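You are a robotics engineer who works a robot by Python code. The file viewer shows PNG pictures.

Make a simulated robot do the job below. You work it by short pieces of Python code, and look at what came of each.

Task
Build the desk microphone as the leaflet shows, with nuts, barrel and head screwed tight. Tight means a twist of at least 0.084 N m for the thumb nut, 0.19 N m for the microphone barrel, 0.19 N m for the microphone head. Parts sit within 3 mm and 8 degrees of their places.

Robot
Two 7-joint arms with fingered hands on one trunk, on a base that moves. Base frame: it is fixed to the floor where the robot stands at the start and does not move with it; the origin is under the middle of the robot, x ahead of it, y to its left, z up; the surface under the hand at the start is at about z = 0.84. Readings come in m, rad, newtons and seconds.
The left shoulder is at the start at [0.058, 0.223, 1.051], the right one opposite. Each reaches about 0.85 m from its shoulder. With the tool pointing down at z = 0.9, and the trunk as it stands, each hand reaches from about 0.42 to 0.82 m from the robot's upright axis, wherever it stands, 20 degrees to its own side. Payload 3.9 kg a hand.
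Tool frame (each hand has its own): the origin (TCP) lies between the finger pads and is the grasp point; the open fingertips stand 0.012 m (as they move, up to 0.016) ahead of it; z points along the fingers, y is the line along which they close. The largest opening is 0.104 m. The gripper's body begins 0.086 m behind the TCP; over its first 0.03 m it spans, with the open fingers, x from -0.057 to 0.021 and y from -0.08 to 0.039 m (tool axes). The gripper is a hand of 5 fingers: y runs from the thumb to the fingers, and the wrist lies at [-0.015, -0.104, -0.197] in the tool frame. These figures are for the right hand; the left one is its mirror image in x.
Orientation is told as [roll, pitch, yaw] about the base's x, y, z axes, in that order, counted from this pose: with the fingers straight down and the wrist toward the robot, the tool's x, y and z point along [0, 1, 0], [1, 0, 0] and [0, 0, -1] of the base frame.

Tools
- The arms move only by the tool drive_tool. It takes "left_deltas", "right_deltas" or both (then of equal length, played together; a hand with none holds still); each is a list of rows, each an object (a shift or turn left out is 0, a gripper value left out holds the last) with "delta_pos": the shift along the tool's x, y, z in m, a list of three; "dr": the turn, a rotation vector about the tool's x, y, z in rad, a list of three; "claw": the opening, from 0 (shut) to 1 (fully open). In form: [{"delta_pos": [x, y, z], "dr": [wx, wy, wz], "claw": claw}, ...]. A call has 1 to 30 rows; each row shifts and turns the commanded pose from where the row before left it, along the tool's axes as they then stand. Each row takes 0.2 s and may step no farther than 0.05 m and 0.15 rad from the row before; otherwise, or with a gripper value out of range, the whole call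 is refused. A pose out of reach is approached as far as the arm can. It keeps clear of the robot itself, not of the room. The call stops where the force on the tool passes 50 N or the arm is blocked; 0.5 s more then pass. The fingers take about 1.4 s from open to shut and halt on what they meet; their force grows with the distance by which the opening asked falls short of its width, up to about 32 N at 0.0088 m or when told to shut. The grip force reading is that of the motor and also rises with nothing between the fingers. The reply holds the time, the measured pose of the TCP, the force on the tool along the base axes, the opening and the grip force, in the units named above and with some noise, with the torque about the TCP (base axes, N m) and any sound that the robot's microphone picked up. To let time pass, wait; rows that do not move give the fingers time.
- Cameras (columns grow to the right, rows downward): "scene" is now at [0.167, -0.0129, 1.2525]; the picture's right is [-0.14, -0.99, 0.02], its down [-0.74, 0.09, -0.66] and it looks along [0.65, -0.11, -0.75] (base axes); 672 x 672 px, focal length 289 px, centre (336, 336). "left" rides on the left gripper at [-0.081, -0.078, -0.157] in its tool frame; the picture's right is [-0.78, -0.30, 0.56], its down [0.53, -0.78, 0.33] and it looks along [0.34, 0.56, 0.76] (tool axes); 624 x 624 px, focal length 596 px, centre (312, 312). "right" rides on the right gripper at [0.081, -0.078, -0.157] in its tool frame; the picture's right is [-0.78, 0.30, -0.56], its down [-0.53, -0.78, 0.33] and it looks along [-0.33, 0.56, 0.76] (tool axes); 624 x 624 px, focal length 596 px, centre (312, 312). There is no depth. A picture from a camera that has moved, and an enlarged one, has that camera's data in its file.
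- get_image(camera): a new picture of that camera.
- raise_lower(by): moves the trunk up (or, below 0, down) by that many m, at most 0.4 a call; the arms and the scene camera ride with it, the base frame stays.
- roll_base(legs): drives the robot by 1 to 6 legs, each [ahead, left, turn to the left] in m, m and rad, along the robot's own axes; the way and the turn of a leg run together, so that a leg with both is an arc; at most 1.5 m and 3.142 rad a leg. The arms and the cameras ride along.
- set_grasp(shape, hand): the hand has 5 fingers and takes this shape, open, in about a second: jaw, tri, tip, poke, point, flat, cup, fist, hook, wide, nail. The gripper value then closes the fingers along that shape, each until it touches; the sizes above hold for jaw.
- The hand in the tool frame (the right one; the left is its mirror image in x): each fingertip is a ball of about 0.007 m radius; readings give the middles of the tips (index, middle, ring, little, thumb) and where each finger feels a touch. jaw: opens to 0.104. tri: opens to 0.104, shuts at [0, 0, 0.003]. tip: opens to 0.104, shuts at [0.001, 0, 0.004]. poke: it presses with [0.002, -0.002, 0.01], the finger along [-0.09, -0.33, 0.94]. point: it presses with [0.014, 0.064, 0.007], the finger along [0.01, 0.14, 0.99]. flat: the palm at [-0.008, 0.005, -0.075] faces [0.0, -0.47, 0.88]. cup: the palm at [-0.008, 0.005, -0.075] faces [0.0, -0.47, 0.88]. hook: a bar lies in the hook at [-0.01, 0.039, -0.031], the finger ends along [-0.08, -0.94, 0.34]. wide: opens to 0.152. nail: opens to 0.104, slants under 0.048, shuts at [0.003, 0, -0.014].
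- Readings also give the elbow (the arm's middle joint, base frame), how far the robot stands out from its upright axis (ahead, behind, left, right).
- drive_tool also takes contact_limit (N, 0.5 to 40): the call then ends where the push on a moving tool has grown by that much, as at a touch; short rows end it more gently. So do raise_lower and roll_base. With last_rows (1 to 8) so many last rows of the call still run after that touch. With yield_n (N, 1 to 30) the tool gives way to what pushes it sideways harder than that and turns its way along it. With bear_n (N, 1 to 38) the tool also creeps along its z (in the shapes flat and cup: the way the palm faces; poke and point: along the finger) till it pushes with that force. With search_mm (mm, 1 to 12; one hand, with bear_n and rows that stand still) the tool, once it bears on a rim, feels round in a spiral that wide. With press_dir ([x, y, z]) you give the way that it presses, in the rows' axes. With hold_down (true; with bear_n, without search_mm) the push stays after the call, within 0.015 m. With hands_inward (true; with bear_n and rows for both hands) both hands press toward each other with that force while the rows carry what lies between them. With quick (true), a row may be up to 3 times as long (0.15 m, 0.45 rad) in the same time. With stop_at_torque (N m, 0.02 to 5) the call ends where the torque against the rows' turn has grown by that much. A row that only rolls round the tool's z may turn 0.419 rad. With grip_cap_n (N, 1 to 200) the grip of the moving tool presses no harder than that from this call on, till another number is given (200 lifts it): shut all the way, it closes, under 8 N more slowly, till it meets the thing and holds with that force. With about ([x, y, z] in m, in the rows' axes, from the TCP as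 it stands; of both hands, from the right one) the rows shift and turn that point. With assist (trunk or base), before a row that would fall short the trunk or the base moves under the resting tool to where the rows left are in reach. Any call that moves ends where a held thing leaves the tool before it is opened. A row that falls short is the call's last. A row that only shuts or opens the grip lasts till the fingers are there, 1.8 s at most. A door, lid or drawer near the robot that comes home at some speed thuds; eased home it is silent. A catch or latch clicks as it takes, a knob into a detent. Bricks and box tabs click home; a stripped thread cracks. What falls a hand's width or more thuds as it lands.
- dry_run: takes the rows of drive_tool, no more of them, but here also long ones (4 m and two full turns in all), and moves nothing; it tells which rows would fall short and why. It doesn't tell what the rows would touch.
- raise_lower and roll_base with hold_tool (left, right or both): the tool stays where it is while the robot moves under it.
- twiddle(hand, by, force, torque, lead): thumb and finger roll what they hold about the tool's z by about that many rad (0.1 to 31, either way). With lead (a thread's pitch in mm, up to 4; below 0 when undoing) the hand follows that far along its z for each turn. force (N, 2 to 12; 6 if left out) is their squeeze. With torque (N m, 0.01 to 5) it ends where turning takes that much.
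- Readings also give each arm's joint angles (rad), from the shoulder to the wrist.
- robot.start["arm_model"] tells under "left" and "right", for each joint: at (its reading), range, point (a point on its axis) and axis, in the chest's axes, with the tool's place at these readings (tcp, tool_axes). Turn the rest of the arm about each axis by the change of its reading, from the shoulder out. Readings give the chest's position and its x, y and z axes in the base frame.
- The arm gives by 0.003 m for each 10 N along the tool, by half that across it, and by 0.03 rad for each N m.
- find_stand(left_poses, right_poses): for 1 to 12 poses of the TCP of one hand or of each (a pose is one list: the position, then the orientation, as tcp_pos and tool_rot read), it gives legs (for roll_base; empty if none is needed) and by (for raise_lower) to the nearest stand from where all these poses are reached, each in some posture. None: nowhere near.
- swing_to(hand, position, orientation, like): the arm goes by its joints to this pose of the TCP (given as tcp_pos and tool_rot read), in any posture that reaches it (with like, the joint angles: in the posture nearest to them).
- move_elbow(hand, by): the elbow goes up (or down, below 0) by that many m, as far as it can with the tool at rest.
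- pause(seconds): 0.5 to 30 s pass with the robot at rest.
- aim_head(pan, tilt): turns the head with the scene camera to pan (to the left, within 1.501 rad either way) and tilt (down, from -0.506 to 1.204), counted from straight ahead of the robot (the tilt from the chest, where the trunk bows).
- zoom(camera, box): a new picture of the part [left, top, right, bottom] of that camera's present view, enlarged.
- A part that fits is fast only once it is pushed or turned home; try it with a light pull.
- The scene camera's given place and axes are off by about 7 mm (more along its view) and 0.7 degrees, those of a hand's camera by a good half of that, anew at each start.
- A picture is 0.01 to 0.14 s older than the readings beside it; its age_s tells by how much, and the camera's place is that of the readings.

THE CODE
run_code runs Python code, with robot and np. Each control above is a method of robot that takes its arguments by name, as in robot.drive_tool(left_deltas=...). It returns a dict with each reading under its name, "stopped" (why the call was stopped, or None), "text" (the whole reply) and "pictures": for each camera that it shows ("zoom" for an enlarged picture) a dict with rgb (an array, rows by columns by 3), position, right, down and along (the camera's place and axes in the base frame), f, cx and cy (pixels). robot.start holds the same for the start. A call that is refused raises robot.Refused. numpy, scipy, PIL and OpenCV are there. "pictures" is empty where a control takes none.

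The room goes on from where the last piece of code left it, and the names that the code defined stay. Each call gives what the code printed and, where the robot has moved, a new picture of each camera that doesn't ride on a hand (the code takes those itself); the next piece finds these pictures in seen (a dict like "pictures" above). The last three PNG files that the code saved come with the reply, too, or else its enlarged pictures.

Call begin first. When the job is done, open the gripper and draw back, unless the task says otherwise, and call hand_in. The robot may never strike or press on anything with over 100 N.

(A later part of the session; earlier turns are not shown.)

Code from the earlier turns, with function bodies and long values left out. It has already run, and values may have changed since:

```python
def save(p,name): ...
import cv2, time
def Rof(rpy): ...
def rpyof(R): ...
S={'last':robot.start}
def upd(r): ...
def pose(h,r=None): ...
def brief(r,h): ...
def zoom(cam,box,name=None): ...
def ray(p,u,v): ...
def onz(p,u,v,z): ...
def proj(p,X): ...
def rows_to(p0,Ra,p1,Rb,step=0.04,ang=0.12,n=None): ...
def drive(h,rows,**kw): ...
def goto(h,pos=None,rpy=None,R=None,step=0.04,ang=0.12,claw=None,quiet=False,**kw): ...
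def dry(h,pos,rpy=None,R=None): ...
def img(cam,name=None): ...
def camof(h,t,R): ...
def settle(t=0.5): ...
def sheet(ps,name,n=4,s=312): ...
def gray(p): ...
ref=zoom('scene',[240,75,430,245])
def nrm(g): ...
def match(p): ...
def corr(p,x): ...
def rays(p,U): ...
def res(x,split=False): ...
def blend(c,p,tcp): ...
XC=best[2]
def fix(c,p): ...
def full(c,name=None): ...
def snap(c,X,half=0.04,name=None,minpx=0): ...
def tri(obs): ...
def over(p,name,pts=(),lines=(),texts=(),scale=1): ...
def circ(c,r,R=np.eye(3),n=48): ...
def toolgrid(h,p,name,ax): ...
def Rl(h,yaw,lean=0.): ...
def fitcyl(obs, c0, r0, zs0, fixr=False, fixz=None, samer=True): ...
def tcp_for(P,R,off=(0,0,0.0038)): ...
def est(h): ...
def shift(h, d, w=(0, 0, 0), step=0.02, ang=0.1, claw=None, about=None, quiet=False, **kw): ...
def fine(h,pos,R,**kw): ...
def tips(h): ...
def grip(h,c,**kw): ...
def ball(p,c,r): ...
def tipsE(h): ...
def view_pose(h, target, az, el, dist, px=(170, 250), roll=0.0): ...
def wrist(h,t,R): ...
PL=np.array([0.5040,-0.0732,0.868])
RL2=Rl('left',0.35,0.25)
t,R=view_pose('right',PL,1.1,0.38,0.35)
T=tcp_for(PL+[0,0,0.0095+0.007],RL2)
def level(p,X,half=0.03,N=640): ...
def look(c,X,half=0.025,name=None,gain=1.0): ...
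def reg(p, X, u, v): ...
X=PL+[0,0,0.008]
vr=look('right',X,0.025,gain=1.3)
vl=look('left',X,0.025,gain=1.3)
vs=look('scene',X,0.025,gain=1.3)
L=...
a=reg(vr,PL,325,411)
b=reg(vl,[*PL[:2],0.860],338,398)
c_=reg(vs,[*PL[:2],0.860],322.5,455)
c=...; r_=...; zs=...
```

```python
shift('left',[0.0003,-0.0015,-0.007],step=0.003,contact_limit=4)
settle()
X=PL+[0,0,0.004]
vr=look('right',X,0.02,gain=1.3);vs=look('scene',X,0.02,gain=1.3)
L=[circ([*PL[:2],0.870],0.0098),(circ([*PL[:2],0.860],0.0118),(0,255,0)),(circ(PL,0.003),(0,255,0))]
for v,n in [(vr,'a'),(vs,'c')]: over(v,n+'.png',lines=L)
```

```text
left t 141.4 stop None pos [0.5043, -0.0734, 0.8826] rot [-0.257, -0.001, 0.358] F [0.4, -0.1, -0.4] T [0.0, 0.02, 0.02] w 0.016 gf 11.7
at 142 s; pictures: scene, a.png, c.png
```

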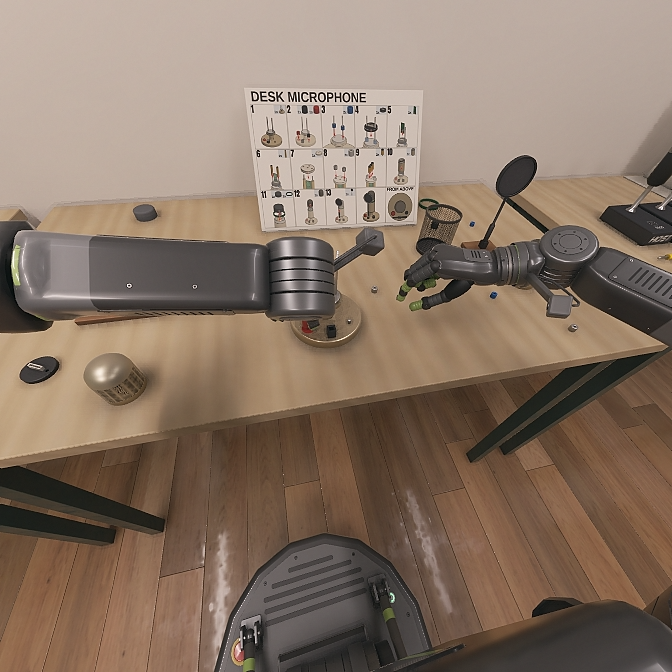

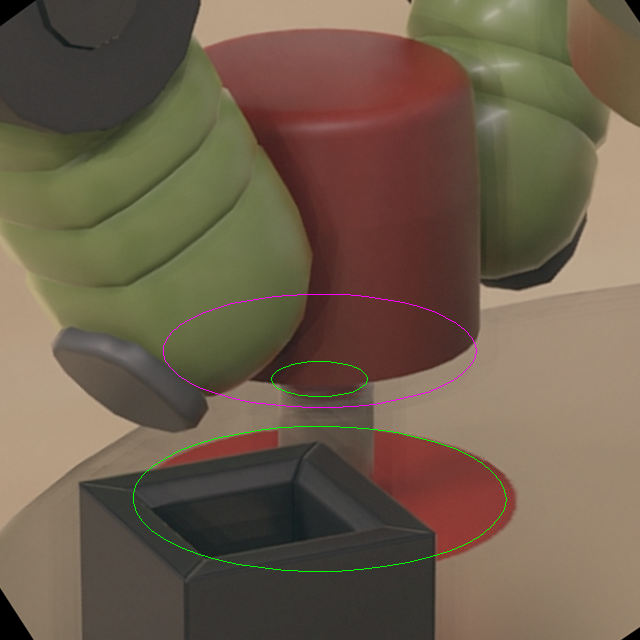

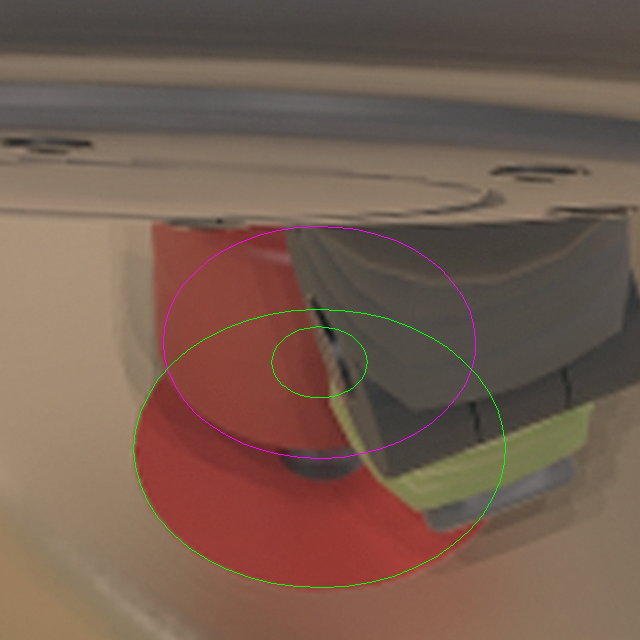

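```python
shift('left',[0.0001,-0.0003,-0.002],step=0.003)
r=shift('left',[0,0,-0.012],step=0.001,contact_limit=4)
r=settle();print(r['left_mean force'],r['left_tcp_pos'])
vr=look('right',X,0.02,gain=1.3);over(vr,'a.png',lines=[circ([*PL[:2],0.860],0.0098)])
```

```text
left t 142.6 stop None pos [0.5044, -0.0742, 0.8786] rot [-0.257, 0.0, 0.355] F [0.2, -0.3, 0.2] T [0.03, -0.03, 0.01] w 0.016 gf 11.8
left t 145.3 stop stopped in row 11 (left hand): the force on the tool changed by as much as was asked; the commanded pose now lies on the row's line, as far along as the tool got pos [0.5039, -0.0734, 0.8715] rot [-0.257, 0.0, 0.355] F [0.3, -1.0, 1.9] T [0.01, 0.0, 0.01] w 0.0176 gf 12.0
[0.9, -0.93, 0.89] [0.5037, -0.0735, 0.8715]
at 146 s; pictures: scene, a.png
```

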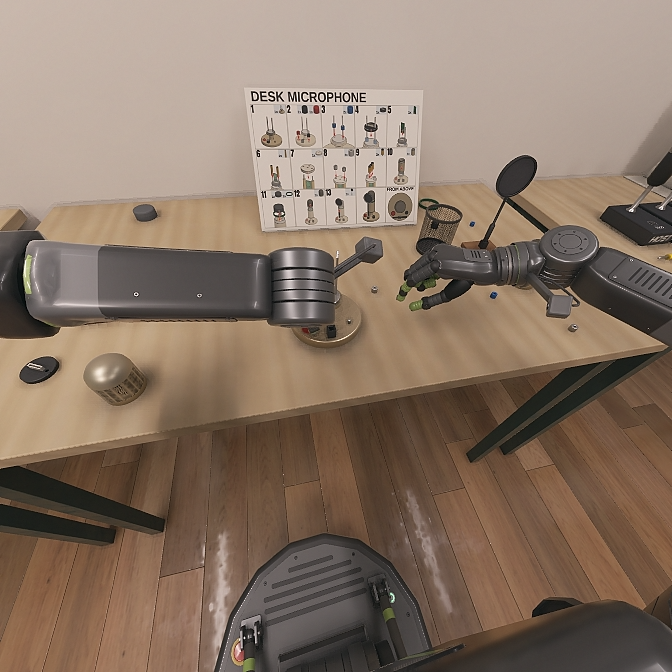

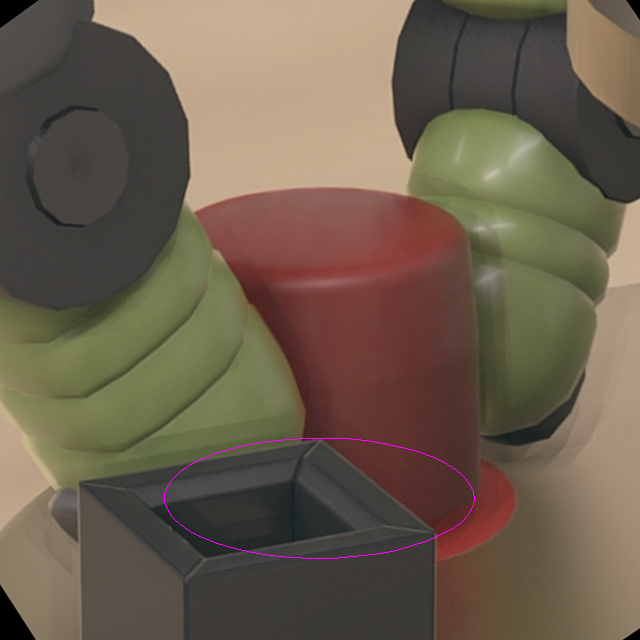

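```python
def extra(r):
    keys=('time','left_','right_','trunk travel','robot x','stands out','chest','head pan','left joints','right joints')
    o=[l for l in r['text'].split('\n') if not l.startswith(keys)]
    if o: print('  >>',o)
def press(h,n,rows=5,d=(0,0,-1),**kw):
    t,R=pose(h)
    r=drive(h,[{'delta_pos':[0,0,0]}]*rows,bear_n=n,press_dir=[float(x) for x in R.T@np.array(d,float)],**kw)
    brief(r,h);print('  mean',r.get(h+'_mean force'));extra(r);return r
def force(h,s=1.0):
    r=settle(s);print('F',r[h+'_mean force'],'pos',r[h+'_tcp_pos']);extra(r);return np.array(r[h+'_mean force'])
press('left',8)
vr=look('right',X,0.02,gain=1.3);over(vr,'a.png',lines=[circ([*PL[:2],0.860],0.0098)])
force('left')
for i in range(4):
    shift('left',[0,0,0.0008],quiet=True);force('left')
vr=look('right',X,0.02,gain=1.3);over(vr,'b.png',lines=[circ([*PL[:2],0.860],0.0098)])
```

```text
left t 146.9 stop None pos [0.5038, -0.0735, 0.8714] rot [-0.26, -0.002, 0.356] F [-0.2, -0.2, 8.5] T [0.01, 0.08, -0.04] w 0.0176 gf 11.5
  mean [0.56, -0.25, 6.6]
F [-0.19, 0.23, 8.2] pos [0.5038, -0.0735, 0.8714]
F [1.78, -0.63, 6.08] pos [0.5037, -0.0734, 0.8714]
F [0.6, 0.83, 4.74] pos [0.5038, -0.0737, 0.8714]
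F [1.73, -0.37, 4.23] pos [0.5036, -0.0733, 0.8713]
F [2.03, 0.46, 2.38] pos [0.5036, -0.0731, 0.8713]
at 154 s; pictures: scene, a.png, b.png
```

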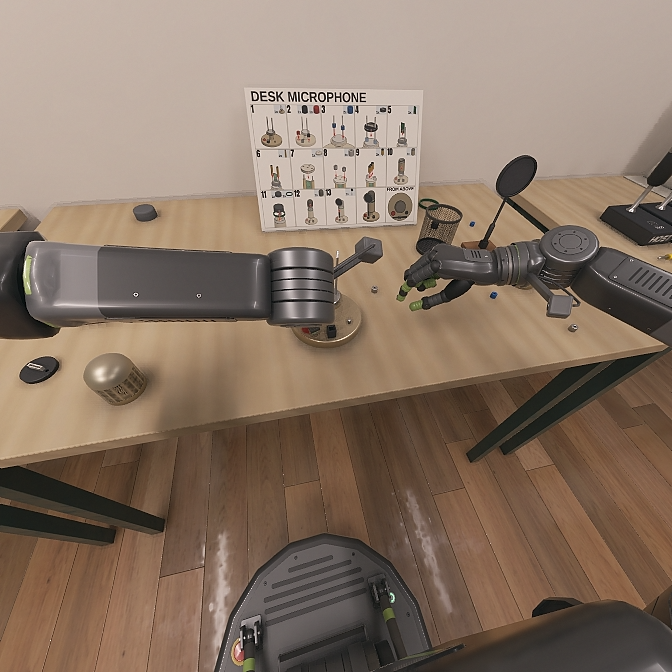

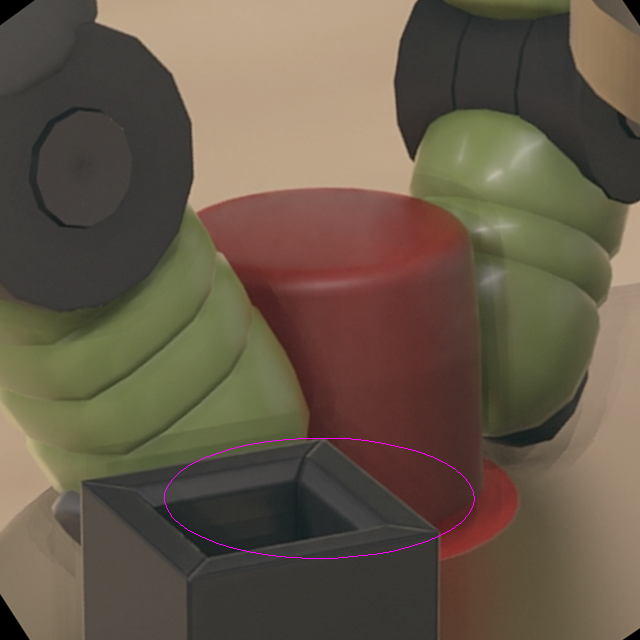

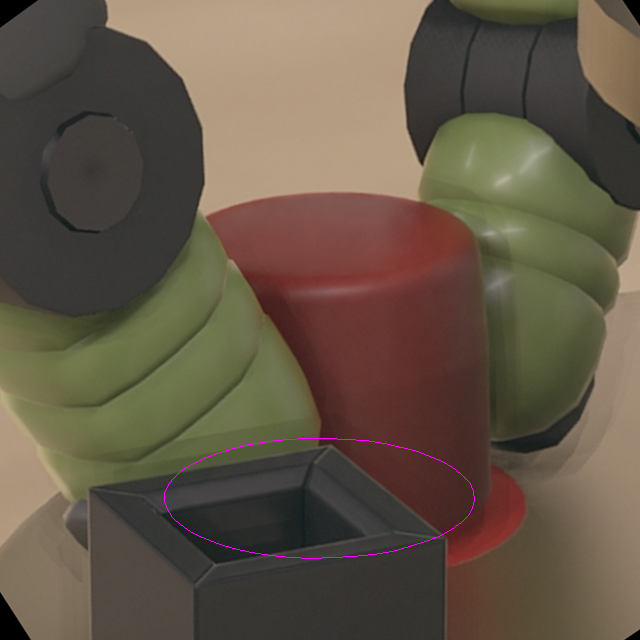

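```python
for i in range(4):
    shift('left',[-0.0002,0,0.0008],quiet=True);f=force('left')
    if f[2]<-1.5: break
vr=look('right',X,0.02,gain=1.3);over(vr,'b.png',lines=[circ([*PL[:2],0.860],0.0098)])
```

```text
F [2.73, 0.6, 0.75] pos [0.5035, -0.0732, 0.8713]
F [3.29, 0.55, -1.05] pos [0.5034, -0.0732, 0.8715]
F [3.65, -0.64, -1.27] pos [0.5043, -0.0729, 0.8726]
F [3.63, -0.77, -1.13] pos [0.5043, -0.0729, 0.8725]
at 159 s; pictures: scene, b.png
```

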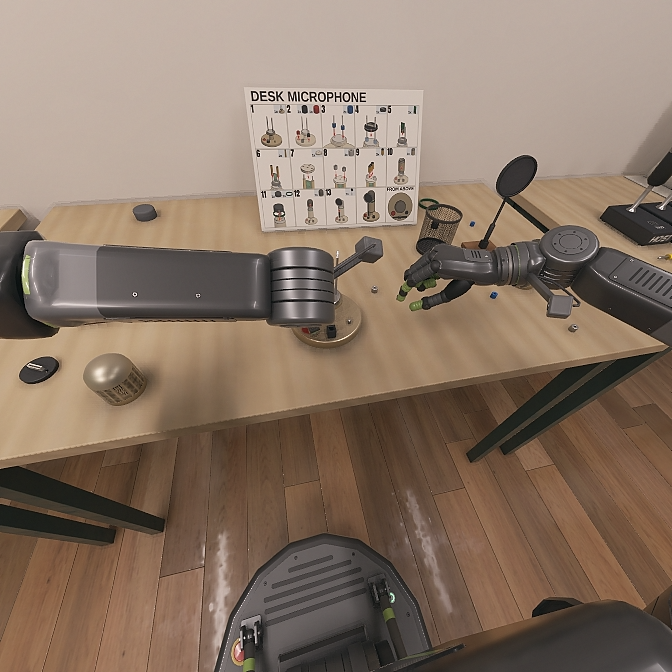

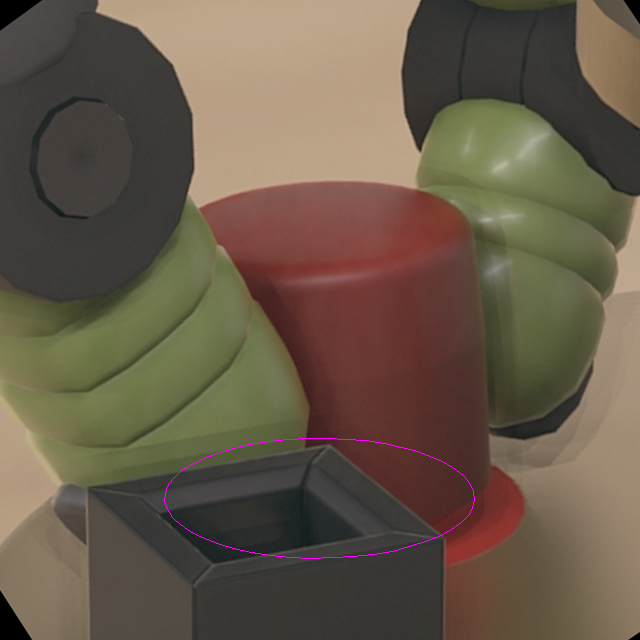

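```python
shift('left',[0.0012,0,-0.0035],step=0.002);force('left')
press('left',5)
shift('left',[0,0,0.002]);force('left')
grip('left',0.30)
shift('left',[0,0.002,0.025],step=0.008)
settle()
X=np.array([*PL[:2],0.868])
vr=look('right',X,0.02,gain=1.3);over(vr,'b.png',lines=[circ([*PL[:2],0.860],0.0098),circ([*PL[:2],0.876],0.0094)])
vl=look('left',X,0.02,gain=1.3);over(vl,'a.png',lines=[circ([*PL[:2],0.860],0.0098),circ([*PL[:2],0.876],0.0094)])
```

```text
left t 159.9 stop None pos [0.5037, -0.0729, 0.8721] rot [-0.256, -0.001, 0.356] F [1.0, 0.5, 1.5] T [0.03, 0.02, -0.02] w 0.0186 gf 11.7
F [1.03, 0.01, 2.44] pos [0.5038, -0.0727, 0.872]
left t 162.1 stop None pos [0.5038, -0.0729, 0.8719] rot [-0.256, 0.003, 0.356] F [-0.1, 1.6, 4.9] T [0.01, 0.08, -0.05] w 0.0186 gf 11.5
  mean [-0.1, 1.17, 4.5]
left t 162.7 stop None pos [0.5039, -0.073, 0.872] rot [-0.255, 0.001, 0.356] F [0.4, 0.7, 0.7] T [-0.02, 0.0, -0.01] w 0.0186 gf 11.8
F [0.3, 0.99, 0.97] pos [0.5039, -0.0731, 0.8721]
left t 165.3 stop None pos [0.5036, -0.0736, 0.872] rot [-0.256, -0.001, 0.356] F [0.6, -0.4, 2.0] T [0.04, -0.05, 0.0] w 0.0324 gf 0.0
['left_fingertips: [[-0.0006, 0.0229, 0.0043], [0.0079, -0.0045, -0.0477], [0.0247, -0.0058, -0.0564], [0.0362, -0.0084, -0.0631], [0.0018, -0.028, 0.0036]]', 'left_touch: [[0.005, 0.0242, 0.0127], -, -, -, -]']
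left t 166.5 stop None pos [0.5028, -0.0712, 0.8958] rot [-0.256, 0.001, 0.356] F [0.1, 0.1, 0.2] T [0.02, -0.01, -0.02] w 0.0324 gf 0.0
at 167 s; pictures: scene, b.png, a.png
```

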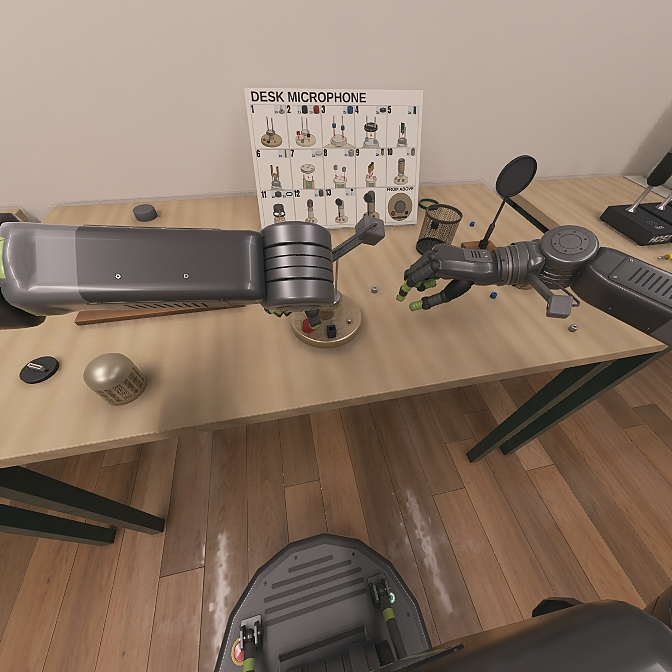

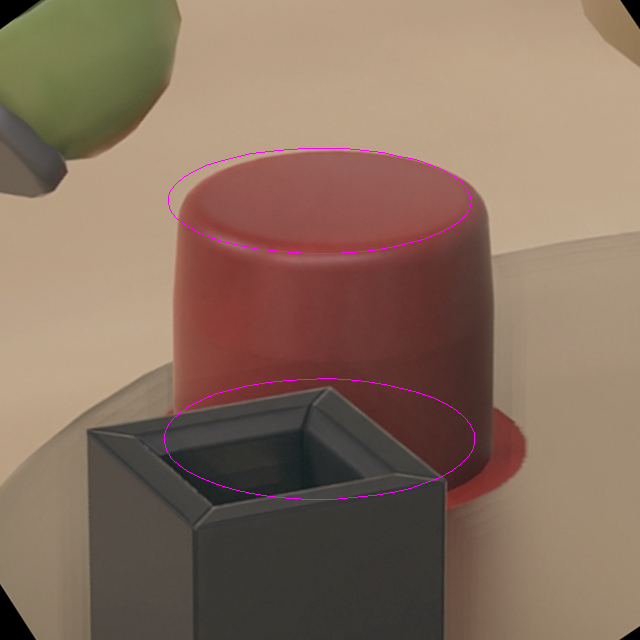

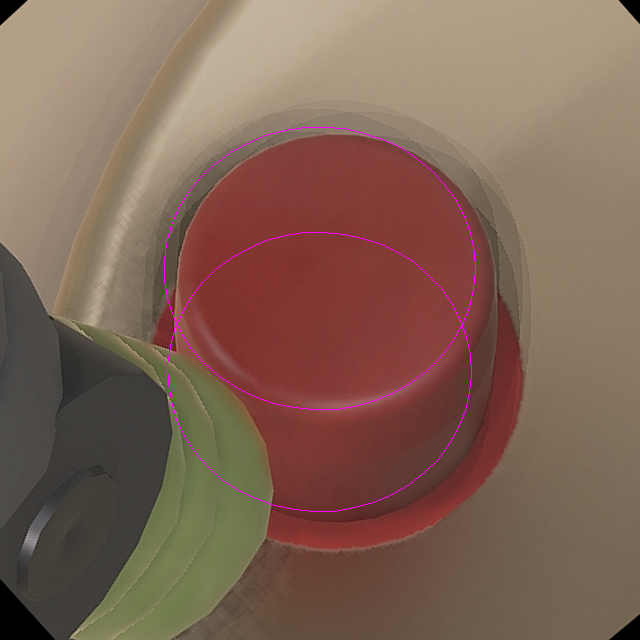

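```python
grip('left',0.0,grip_cap_n=5)
r=shift('left',[0.0003,-0.001,-0.014],step=0.002,contact_limit=3)
press('left',14,rows=8)
vr=look('right',X,0.02,gain=1.3);over(vr,'b.png',lines=[circ([*PL[:2],0.860],0.0098),circ([*PL[:2],0.876],0.0094)])
shift('left',[0,0.0,0.02],step=0.005)
shift('left',[-0.005,0.04,0.05],step=0.02,claw=0.2)
goto('left',[0.50,0.10,1.08],[0,0,-0.5])
settle()
vr=look('right',X,0.02,gain=1.3);over(vr,'c.png',lines=[circ([*PL[:2],0.860],0.0098),circ([*PL[:2],0.876],0.0094)])
```

```text
left t 168.6 stop None pos [0.5029, -0.0712, 0.896] rot [-0.255, 0.001, 0.356] F [-1.2, -0.3, 0.8] T [0.01, 0.02, 0.01] w 0.0001 gf 4.4
['left_fingertips: [[-0.0006, 0.0048, 0.0038], [0.0081, -0.0045, -0.0501], [0.0254, -0.0072, -0.0579], [0.0374, -0.0082, -0.0636], [0.0, -0.0061, 0.0024]]']
left t 170.6 stop stopped in row 7 (left hand): the force on the tool changed by as much as was asked; the commanded pose now lies on the row's line, as far along as the tool got pos [0.5049, -0.0709, 0.8892] rot [-0.255, 0.001, 0.356] F [-0.8, 1.9, 1.6] T [0.02, 0.0, 0.02] w 0.0001 gf 5.1
left t 172.3 stop None pos [0.5044, -0.0709, 0.8884] rot [-0.261, -0.004, 0.356] F [-0.8, -0.2, 14.9] T [-0.01, 0.07, -0.01] w 0.0001 gf 4.6
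  mean [-1.28, 0.22, 12.63]
left t 173.4 stop None pos [0.5037, -0.0713, 0.902] rot [-0.257, 0.0, 0.355] F [0.2, -1.7, 0.5] T [-0.01, 0.02, -0.01] w 0.0001 gf 5.1
left t 174.7 stop None pos [0.5007, -0.0319, 0.9528] rot [-0.257, -0.001, 0.355] F [0.0, 0.1, -1.1] T [-0.01, 0.01, 0.0] w 0.0219 gf 0.1
left t 176.8 stop None pos [0.4983, 0.1005, 1.0793] rot [0.002, 0.002, -0.502] F [-0.1, -1.1, 0.1] T [0.0, 0.0, -0.02] w 0.0219 gf 0.1
at 177 s; pictures: scene, b.png, c.png
```

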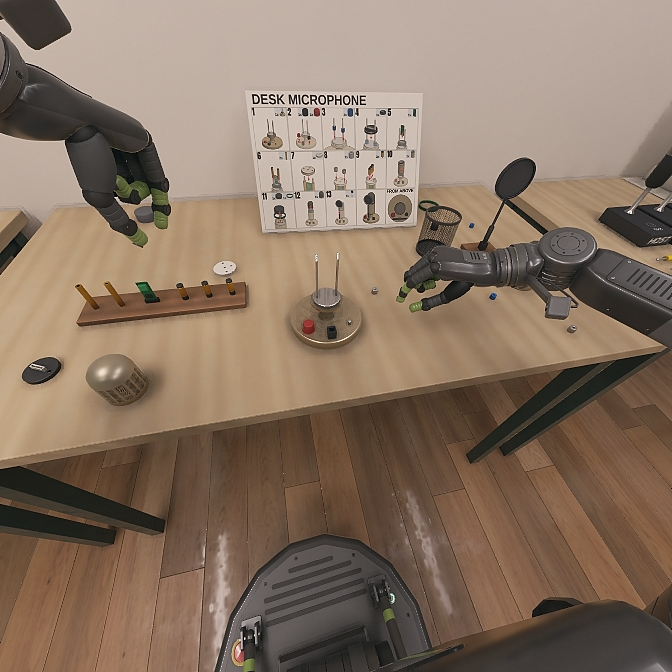

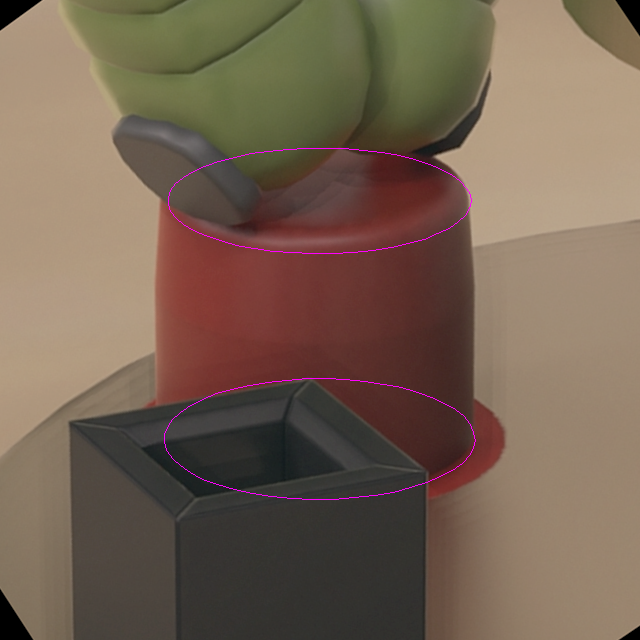

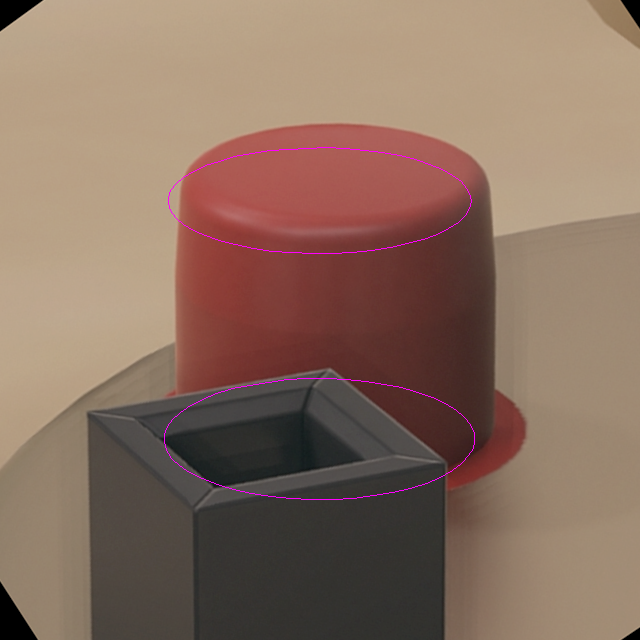

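```python
shift('right',[-0.02,-0.02,0.2],step=0.04)
goto('right',[0.62,-0.27,1.14],[0,0,-0.1])
robot.aim_head(pan=-0.7,tilt=0.55);settle()
C=np.array([0.78,-0.53,0.92])
vs=snap('scene',C,0.22,'a.png');vr=full('right','b.png')
```

```text
right t 179.1 stop None pos [0.4675, -0.2685, 1.1118] rot [0.041, -0.608, 1.155] F [0.1, 0.5, 0.2] T [0.02, -0.01, 0.0] w 0.0149 gf 0.0
right t 181.9 stop None pos [0.618, -0.2685, 1.1401] rot [0.002, 0.002, -0.103] F [0.0, -1.0, 0.1] T [0.0, -0.01, 0.01] w 0.0149 gf 0.0
at 184 s; pictures: scene, a.png, b.png
```

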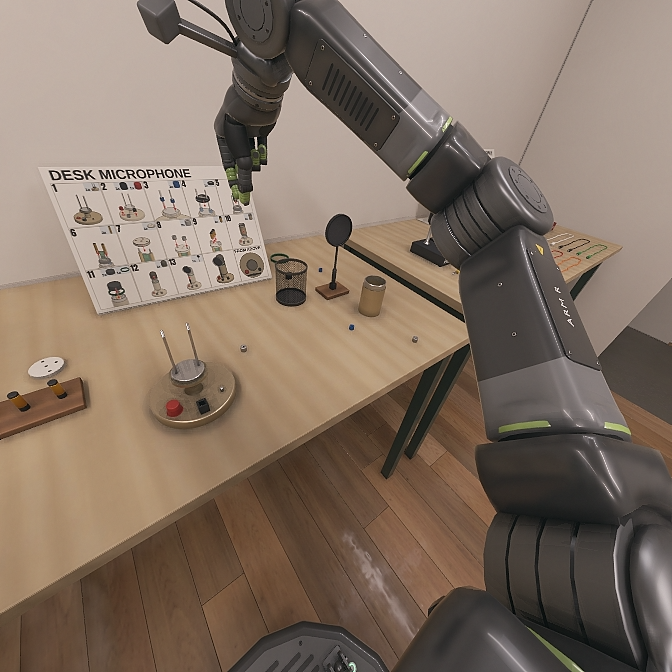

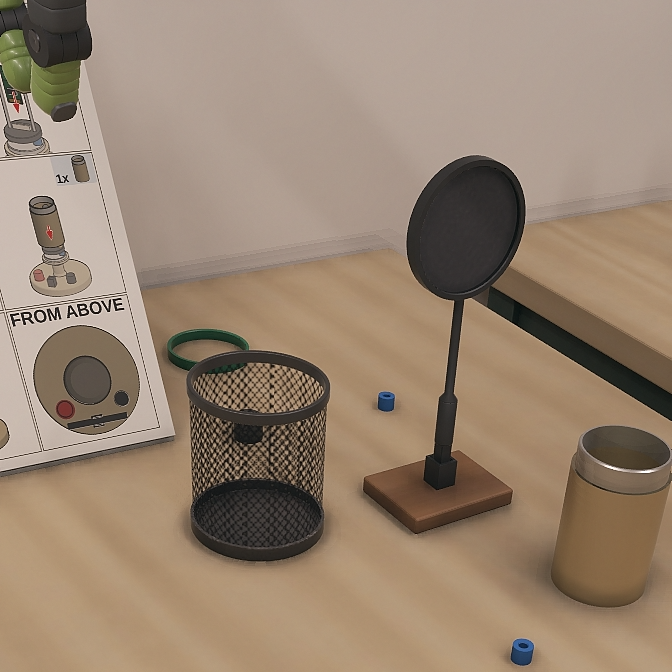

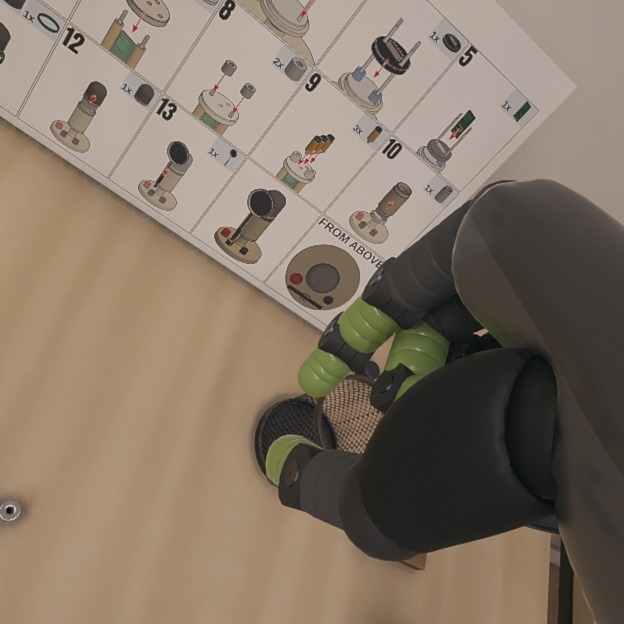

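```python
def vert(p,u0,v0,u1,v1,z0=0.84):
    X=onz(p,u0,v0,z0);o,d=ray(p,u1,v1);s=np.linalg.norm(X[:2]-o[:2])/np.linalg.norm(d[:2]);return X,o[2]+s*d[2]
print('cup',vert(vs,258,520,258,387), np.linalg.norm(onz(vs,191,520,.84)-onz(vs,325,520,.84)))
print('pop',vert(vs,440,483,470,156,0.852))
print('popcorners',[onz(vs,*u,0.852) for u in [(363,481),(417,521),(513,490),(459,451)]])
print('barrel',vert(vs,598,576,626,449),np.linalg.norm(onz(vs,552,570,.84)-onz(vs,644,582,.84)))
for n,u,z in [('black',(248,427),.848),('blue2',(386,401),.845),('blue1',(522,651),.845),('ring',(208,350),.843),('leafR',(174,440),.84)]: print(n,onz(vs,*u,z))
n=XC[18:21];print('leaflet normal',n/np.linalg.norm(n))
rf=corr(ref,XC[12:18])
for u in [(19,87),(649,97),(623,568),(80,592)]:
    o,d=ray(rf,*u);print(o+d*(1-n@o)/(d@n))
print(robot.find_stand(right_poses=[[0.82,-0.49,0.853,0,0,-0.5],[0.82,-0.49,1.0,0,0,-0.5],[0.81,-0.6,0.853,0,0,0]]))
robot.aim_head(pan=0,tilt=1.1)
```

```text
cup (array([ 0.7219, -0.4335,  0.84  ]), np.float64(0.9307687584799578)) 0.0832355512419816
pop (array([ 0.6847, -0.5497,  0.852 ]), np.float64(1.0586692535206457))
popcorners [array([ 0.7117, -0.507 ,  0.852 ]), array([ 0.6557, -0.5075,  0.852 ]), array([ 0.6536, -0.5867,  0.852 ]), array([ 0.7114, -0.5884,  0.852 ])]
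barrel (array([ 0.5629, -0.5792,  0.84  ]), np.float64(0.928869975971631)) 0.05767707660695244
black [ 0.8143 -0.4851  0.848 ]
blue2 [ 0.8047 -0.5972  0.845 ]
blue1 [ 0.5272 -0.4819  0.845 ]
ring [ 0.939  -0.5289  0.843 ]
leafR [ 0.835  -0.4394  0.84  ]
leaflet normal [ 0.8625 -0.0784 -0.5   ]
[ 1.0199 -0.0348  1.1054]
[ 0.9819 -0.453   1.1054]
[ 0.8319 -0.4374  0.8442]
[ 0.8703 -0.0201  0.8451]
{'stopped': None, 'text': 'legs: [[0.225, -0.15, 0.0]]\nby: 0.0', 'legs': [[0.225, -0.15, 0.0]], 'by': 0.0, 'pictures': {}}
at 185 s; pictures: scene
```

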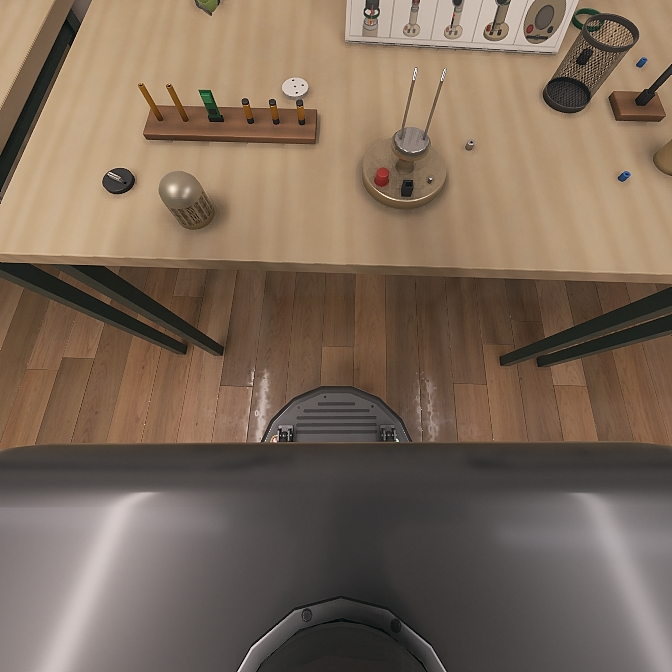

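```python
ps=full('scene')
print([onz(ps,*u,.84) for u in [(10,255),(336,264),(660,271)]])
print('legs',[onz(ps,*u,0) for u in [(185,353),(222,355),(500,362),(540,365)]])
for az in [-1.9,-2.1]:
    t,R=view_pose('left',[0.15,0,0.85],az,0.6,0.65,px=(200,250))
    print(t,rpyof(R),wrist('left',t,R),dry('left',t,R=R)[:200].split('\n')[0])
```

```text
[array([0.3846, 0.501 , 0.84  ]), array([ 0.3669, -0.0003,  0.84  ]), array([ 0.3529, -0.4884,  0.84  ])]
legs [array([0.4323, 0.6592, 0.    ]), array([0.4228, 0.4967, 0.    ]), array([ 0.3871, -0.7081,  0.    ]), array([ 0.3733, -0.878 ,  0.    ])]
[0.3351 0.3598 1.0922] [-0.0785 -0.364  -1.9796] [0.4293 0.5007 1.2376] every row is in reach
[0.4029 0.3158 1.0922] [-0.0785 -0.364  -2.1796] [0.5232 0.4352 1.2376] left hand would fall short: row 1 (row 1: joint 5, 6 at its end (1 is at the shoulder); short by 0.014 m and 0.105 rad; the last pose is in reach with the trunk moved by 0.05 m; with assist the robot
at 185 s; pictures: scene
```

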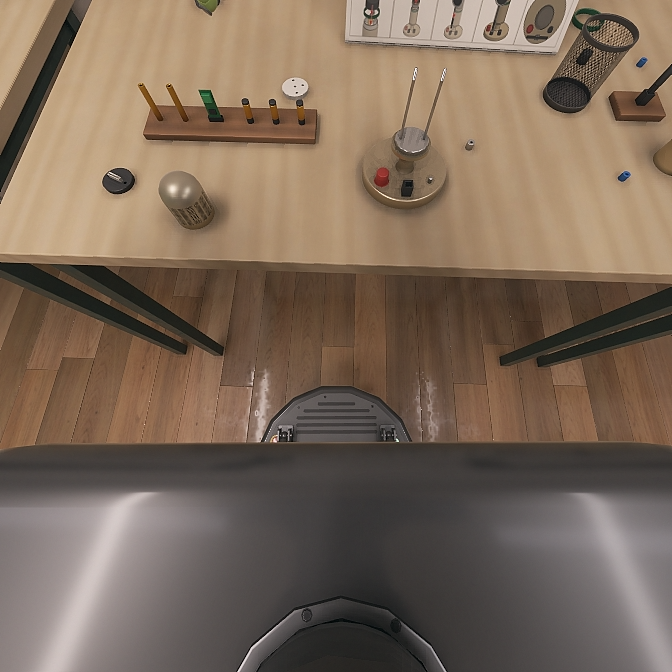

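```python
t,R=view_pose('left',[0.15,0,0.80],-1.85,0.65,0.68,px=(200,250))
print(dry('left',t,R=R)[:100])
goto('left',t,R=R);settle()
p=full('left')
q=level(p,[0.15,0,0.75],0.45)
L=[([[x,0,0.0],[x,0,1.2]],(255,0,255)) for x in [0.1,0.2,0.3]]+[([[-0.2,0,z],[0.4,0,z]],(0,255,0)) for z in [0.84,0.78,0.5,0.3]]
over(q,'a.png',lines=L)
```

```text
every row is in reach
left fingertips at the last pose, as now bent (base frame): [[0.313, 0.363, 1.
left t 189.5 stop None pos [0.3202, 0.3792, 1.0793] rot [-0.083, -0.312, -1.924] F [-0.3, 0.2, 0.0] T [0.01, -0.01, 0.02] w 0.0219 gf 0.0
at 190 s; pictures: scene, a.png
```

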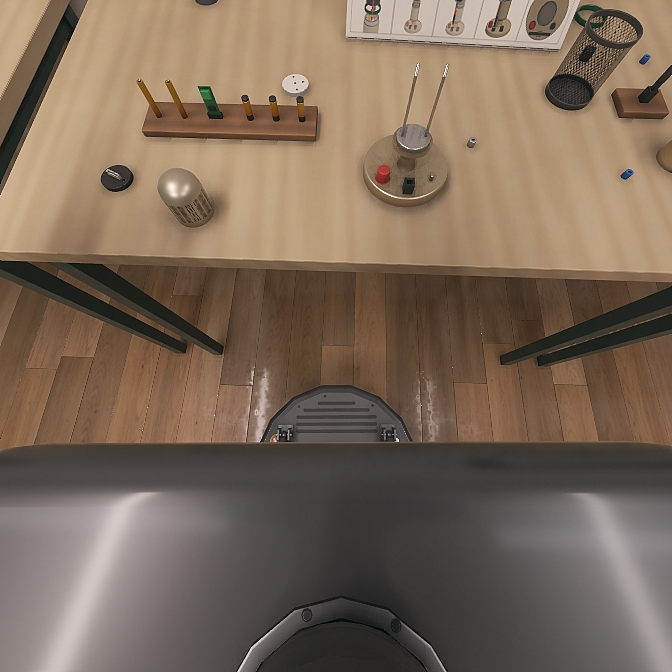

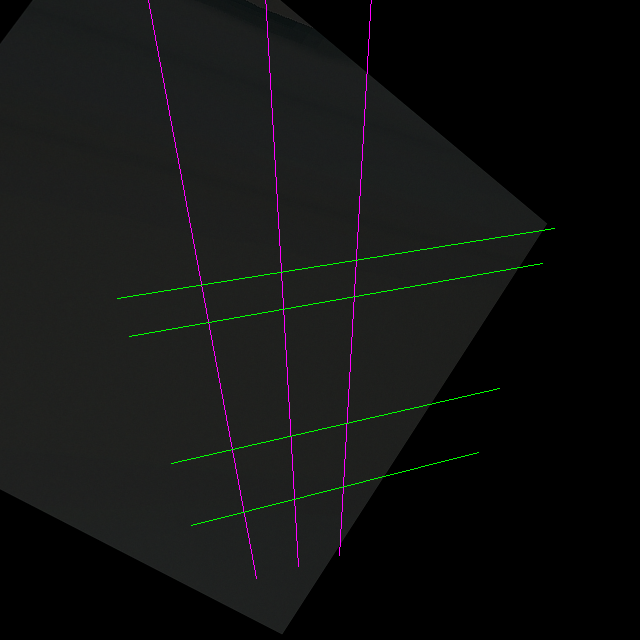

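```python
print(S['last']['left_joint angles'],S['last']['left_elbow'])
goto('left',[0.42,0.30,1.05],[0,0,-1.2]);
t,R=view_pose('left',[0.15,0,0.75],-2.0,0.8,0.62,px=(70,330),roll=0.0)
print(t,rpyof(R),dry('left',t,R=R)[:200])
settle();p=full('left','a.png')
```

```text
[2.754, 1.316, -2.224, 1.501, 2.819, -2.005, -1.335] [0.1237, 0.5381, 1.1254]
left t 192.1 stop None pos [0.4186, 0.2995, 1.0493] rot [0.0, -0.004, -1.205] F [0.5, 0.0, 0.1] T [0.01, 0.01, 0.0] w 0.0219 gf 0.0
[0.344  0.2405 1.0756] [-0.0252 -0.3792 -2.0134] every row is in reach
left fingertips at the last pose, as now bent (base frame): [[0.337, 0.225, 1.08], [0.362, 0.255, 1.119], [0.38, 0.253, 1.125], [0.391, 0.251, 1.131], [0.351, 0.254, 1.068]]
at 193 s; pictures: scene, a.png
```

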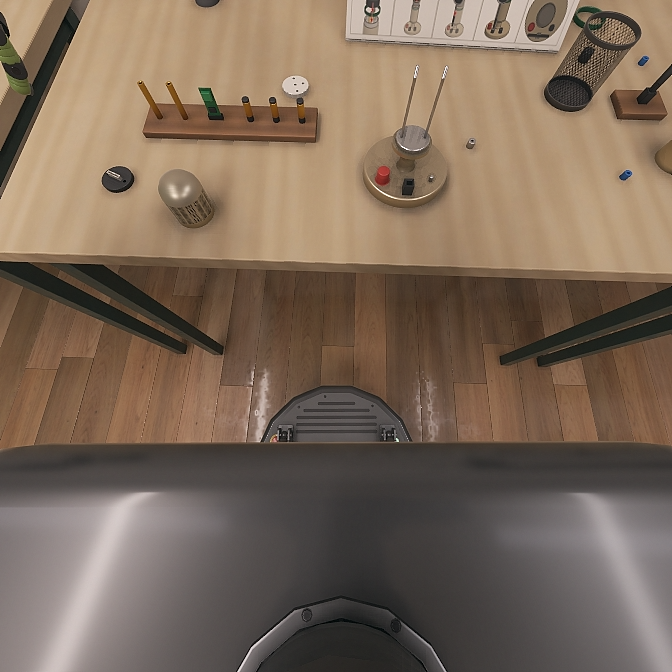

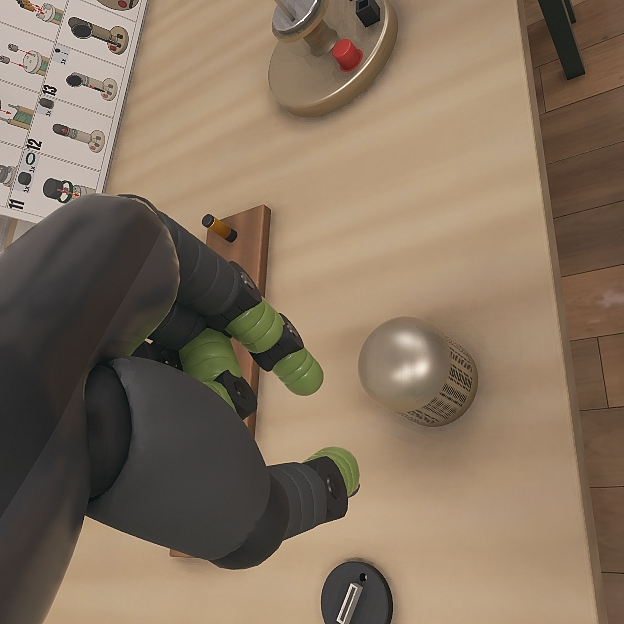

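```python
from scipy.spatial import cKDTree
def seg(a,b,n=4):
    a=np.array(a,float);b=np.array(b,float);return [a+(b-a)*s for s in np.linspace(0,1,n)]
def handmodel(h,w=0.015,notips=False):
    g=(w-0.015)/2*1000;sp=[]
    if not notips:
        sp+=seg((0,16+g,5,8),(1,23+g*.9,-7,8),3)+seg((0,-16-g,4,8.5),(0,-26-g*.85,-12,9.5),3)
    sp+=seg((1,23+g*.9,-7,8),(3,31+g*.55,-28,9))+seg((3,31+g*.55,-28,9),(8,30,-78,11),6)
    sp+=seg((0,-26-g*.85,-12,9.5),(0,-33-g*.45,-42,12))+seg((0,-33-g*.45,-42,12),(3,-30-g*.2,-65,17))+[np.array((3,-31,-85,15.))]
    for x,z in [(-11,-28),(-28,-34),(-46,-45)]:
        sp+=seg((x,31,z,9),(x,30,-79,10.5),5)+seg((x,31,z,9),(x*.9,4,z+1,8))+seg((x*.9,4,z+1,8),(x*.85,-7,z-20,7.5),3)
    for x in [0,-18,-38]:
        sp+=seg((x,18,-85,15),(x*.7-5,-45,-115,23),6)
    sp+=seg((-15,-58,-135,34),(-15,-85,-170,40),3)+[np.array((-15,-104,-197,56.))]
    sp+=[np.array((88,-89,-172,27.))]+seg((15,-85,-165,12),(80,-89,-172,12),5)
    sp=np.array(sp)/1000
    if h=='left': sp[:,0]*=-1
    return sp
def cylpts(c,r,z0,z1,cap=True,d=0.004):
    P=[circ([c[0],c[1],z],r,n=max(6,int(6.3*r/d))) for z in np.arange(z0,z1+1e-6,min(d,z1-z0))]+[circ([c[0],c[1],z1],r,n=max(6,int(6.3*r/d)))]
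    if cap: P+=[circ([c[0],c[1],z1],q,n=max(4,int(6.3*q/d))) for q in np.arange(0,r,d)]
    return np.vstack(P)
def quad(a,b,d,s=0.006):
    a,b,d=map(np.array,(a,b,d));return np.array([a+(b-a)*u+(d-a)*v for u in np.linspace(0,1,int(np.linalg.norm(b-a)/s)+2) for v in np.linspace(0,1,int(np.linalg.norm(d-a)/s)+2)])
OB={}
OB['cup']=cylpts((0.722,-0.4335),0.042,0.84,0.931)
Ryz=np.array([[0,0,1],[1,0,0],[0,1,0.]])
OB['pop']=np.vstack([circ([0.684+dx,-0.549,1.014],q,Ryz) for q in np.arange(0.005,0.047,0.005) for dx in (-.005,.005)]+[cylpts((0.684,-0.549),0.006,0.85,0.97)])
OB['popblock']=quad((0.655,-0.507,0.852),(0.712,-0.507,0.852),(0.654,-0.588,0.852))
OB['leaflet']=np.vstack([quad((0.8319,-0.4374,0.844),(0.8703,-0.0201,0.845),(0.9819,-0.453,1.1054)),quad((0.98,-0.453,0.844),(1.02,-0.035,0.845),(0.9819,-0.453,1.1054),0.01)])
OB['barrel']=cylpts((0.563,-0.579),0.029,0.84,0.93)
STC=np.array([0.5321,-0.1124])
OB['stand']=np.vstack([cylpts(STC,0.066,0.84,0.86),cylpts(STC,0.029,0.89,0.899),cylpts(STC,0.024,0.899,0.908),cylpts((0.4805,-0.110),0.01,0.86,0.878),cylpts(PL,0.01,0.86,0.876)])
OB['rodL']=cylpts((0.5328,-0.0954),0.002,0.908,0.9965);OB['rodR']=cylpts((0.5314,-0.1293),0.002,0.908,0.9965)
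OB['head']=cylpts((0.462,0.228),0.031,0.84,0.92)
OB['rack']=np.vstack([quad((0.62,0.03,0.853),(0.69,0.03,0.853),(0.625,0.335,0.853))]+[cylpts((0.652,y),0.007,0.85,z) for y,z in [(0.305,0.912),(0.262,0.912),(0.208,0.9),(0.148,0.885),(0.104,0.885),(0.059,0.885)]])
TREE={}
def clear(h,t,R,w=0.015,elbow=None,skip=(),notips=False,top=3):
    sp=handmodel(h,w,notips);C=t+sp[:,:3]@R.T;r=sp[:,3]
    if elbow is not None:
        wv=wrist(h,t,R);fa=np.array(seg(wv,elbow,10));C=np.vstack([C,fa]);r=np.r_[r,np.linspace(0.055,0.07,10)]
    out=[]
    for k,P in OB.items():
        if k in skip: continue
        if k not in TREE or TREE[k][0] is not P: TREE[k]=(P,cKDTree(P))
        out.append((round(float((TREE[k][1].query(C)[0]-r).min())*1000),k))
    return sorted(out)[:top]
KB=np.array([0.8143,-0.4851,0.8505])
for h in ['left','right']:
    res_=[]
    for yaw in np.arange(-1.8,1.81,0.2):
        for lean in [-0.2,0,0.2,0.4]:
            R=Rl(h,yaw,lean);res_.append((clear(h,tcp_for(KB,R),R,0.034),round(yaw,1),lean))
    res_.sort(key=lambda a:-a[0][0][0])
    for x in res_[:8]: print(h,x)
B2=np.array([0.8047,-0.5972,0.848]);RG=np.array([0.939,-0.5289,0.848])
for nm,P,w in [('blue2',B2,0.03),('ring',RG,0.075)]:
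  for h in ['left','right']:
    print(nm,h,[(round(float(yaw),1),clear(h,tcp_for(P,Rl(h,yaw,0)),Rl(h,yaw,0),w,top=1)[0]) for yaw in np.arange(-1.6,1.61,0.4)])
robot.aim_head(pan=0.5,tilt=0.3);settle()
t,R=est('left');p=snap('scene',t+[0,0,0.1],0.2)
over(p,'a.png',lines=[ball(p,t+R@s[:3],s[3]) for s in handmodel('left',0.022)])
```

```text
left ([(23, 'leaflet'), (28, 'cup'), (68, 'pop')], np.float64(-1.4), 0)
left ([(22, 'cup'), (25, 'leaflet'), (44, 'pop')], np.float64(-1.2), 0)
left ([(19, 'cup'), (20, 'leaflet'), (85, 'pop')], np.float64(-1.6), -0.2)
left ([(19, 'leaflet'), (33, 'cup'), (91, 'pop')], np.float64(-1.6), 0)
left ([(18, 'cup'), (20, 'leaflet'), (20, 'pop')], np.float64(-1.0), 0)
left ([(16, 'leaflet'), (25, 'cup'), (81, 'popblock')], np.float64(-1.8), -0.2)
left ([(15, 'leaflet'), (40, 'cup'), (86, 'popblock')], np.float64(-1.8), 0)
left ([(15, 'cup'), (24, 'leaflet'), (59, 'pop')], np.float64(-1.4), -0.2)
right ([(25, 'cup'), (30, 'leaflet'), (87, 'popblock')], np.float64(-1.0), -0.2)
right ([(21, 'cup'), (38, 'leaflet'), (79, 'pop')], np.float64(-0.8), -0.2)
right ([(18, 'pop'), (24, 'leaflet'), (47, 'cup')], np.float64(0.6), 0.4)
right ([(18, 'leaflet'), (27, 'pop'), (52, 'cup')], np.float64(0.8), 0.4)
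right ([(17, 'cup'), (33, 'leaflet'), (62, 'pop')], np.float64(-1.0), 0)
right ([(17, 'cup'), (38, 'leaflet'), (42, 'pop')], np.float64(-0.8), 0)
right ([(17, 'cup'), (36, 'leaflet'), (60, 'pop')], np.float64(-0.6), -0.2)
right ([(16, 'cup'), (22, 'leaflet'), (69, 'popblock')], np.float64(-1.4), 0)
blue2 left [(-1.6, (3, 'pop')), (-1.2, (-26, 'pop')), (-0.8, (-24, 'pop')), (-0.4, (-30, 'pop')), (-0.0, (-44, 'pop')), (0.4, (-16, 'pop')), (0.8, (24, 'pop')), (1.2, (61, 'pop')), (1.6, (56, 'popblock'))]
blue2 right [(-1.6, (45, 'leaflet')), (-1.2, (9, 'pop')), (-0.8, (-23, 'pop')), (-0.4, (-42, 'pop')), (-0.0, (-26, 'pop')), (0.4, (-26, 'pop')), (0.8, (-20, 'pop')), (1.2, (28, 'pop')), (1.6, (73, 'pop'))]
ring left [(-1.6, (-51, 'leaflet')), (-1.2, (-29, 'leaflet')), (-0.8, (-8, 'leaflet')), (-0.4, (15, 'leaflet')), (-0.0, (22, 'leaflet')), (0.4, (28, 'leaflet')), (0.8, (33, 'leaflet')), (1.2, (29, 'leaflet')), (1.6, (40, 'leaflet'))]
ring right [(-1.6, (-35, 'leaflet')), (-1.2, (-21, 'leaflet')), (-0.8, (-24, 'leaflet')), (-0.4, (14, 'leaflet')), (-0.0, (47, 'leaflet')), (0.4, (46, 'leaflet')), (0.8, (32, 'leaflet')), (1.2, (30, 'leaflet')), (1.6, (34, 'leaflet'))]
at 195 s; pictures: scene, a.png
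```

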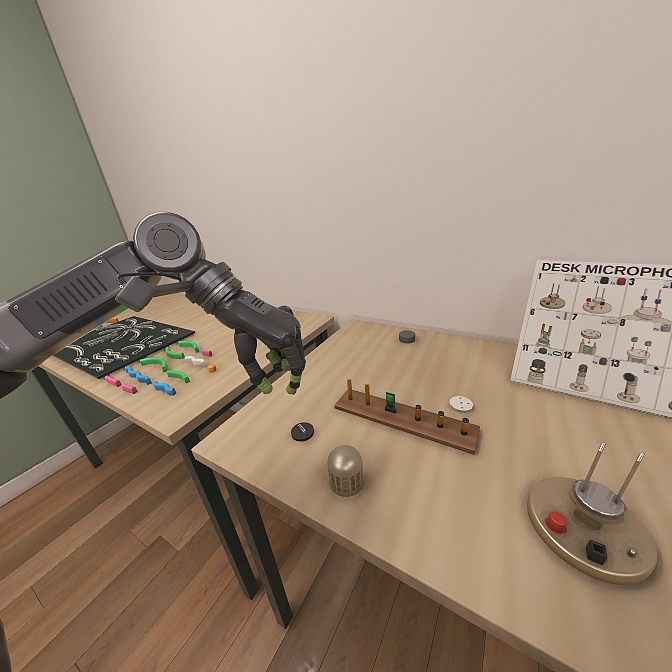

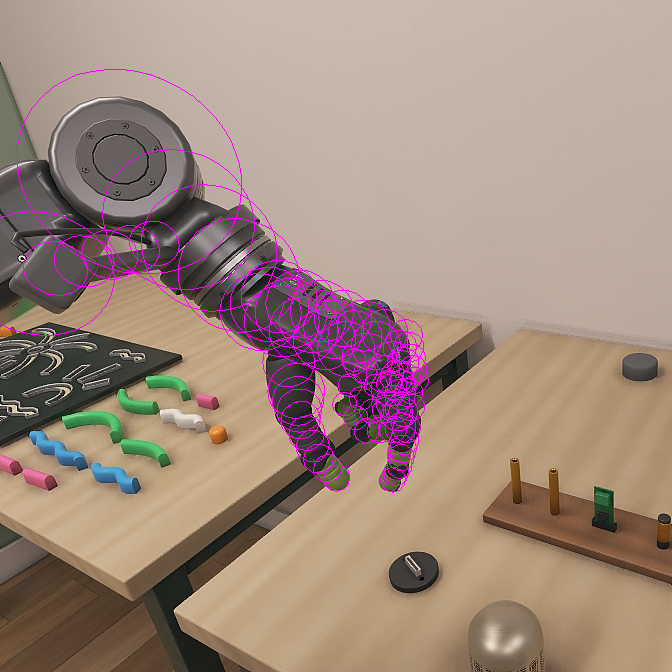

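```python
goto('left',[0.50,0.20,1.15],[0,0,-0.6])
goto('right',[0.48,-0.24,1.18],[0,0,0.6])
robot.aim_head(pan=-0.3,tilt=0.9)
def roll(legs,**kw):
    r=upd(robot.roll_base(legs=legs,**kw));print(r['stopped'],r['robot x, y, heading'],r['stands out'],r['left_elbow'],r['right_elbow']);extra(r);return r
roll([[0,-0.41,0]])
```

```text
left t 197.0 stop None pos [0.5, 0.2, 1.1504] rot [-0.004, 0.002, -0.596] F [-0.4, -0.5, -0.4] T [-0.02, 0.02, -0.04] w 0.0219 gf 0.1
right t 198.7 stop None pos [0.4817, -0.2412, 1.1808] rot [-0.007, -0.003, 0.604] F [-0.7, 0.5, 0.1] T [0.03, 0.03, -0.01] w 0.0149 gf 0.1
None [0.0005, -0.4134, 0.003] [0.554, 0.423, 0.527, 0.539] [0.2042, 0.0401, 1.235] [0.2445, -0.8766, 1.1747]
at 203 s; pictures: scene
```

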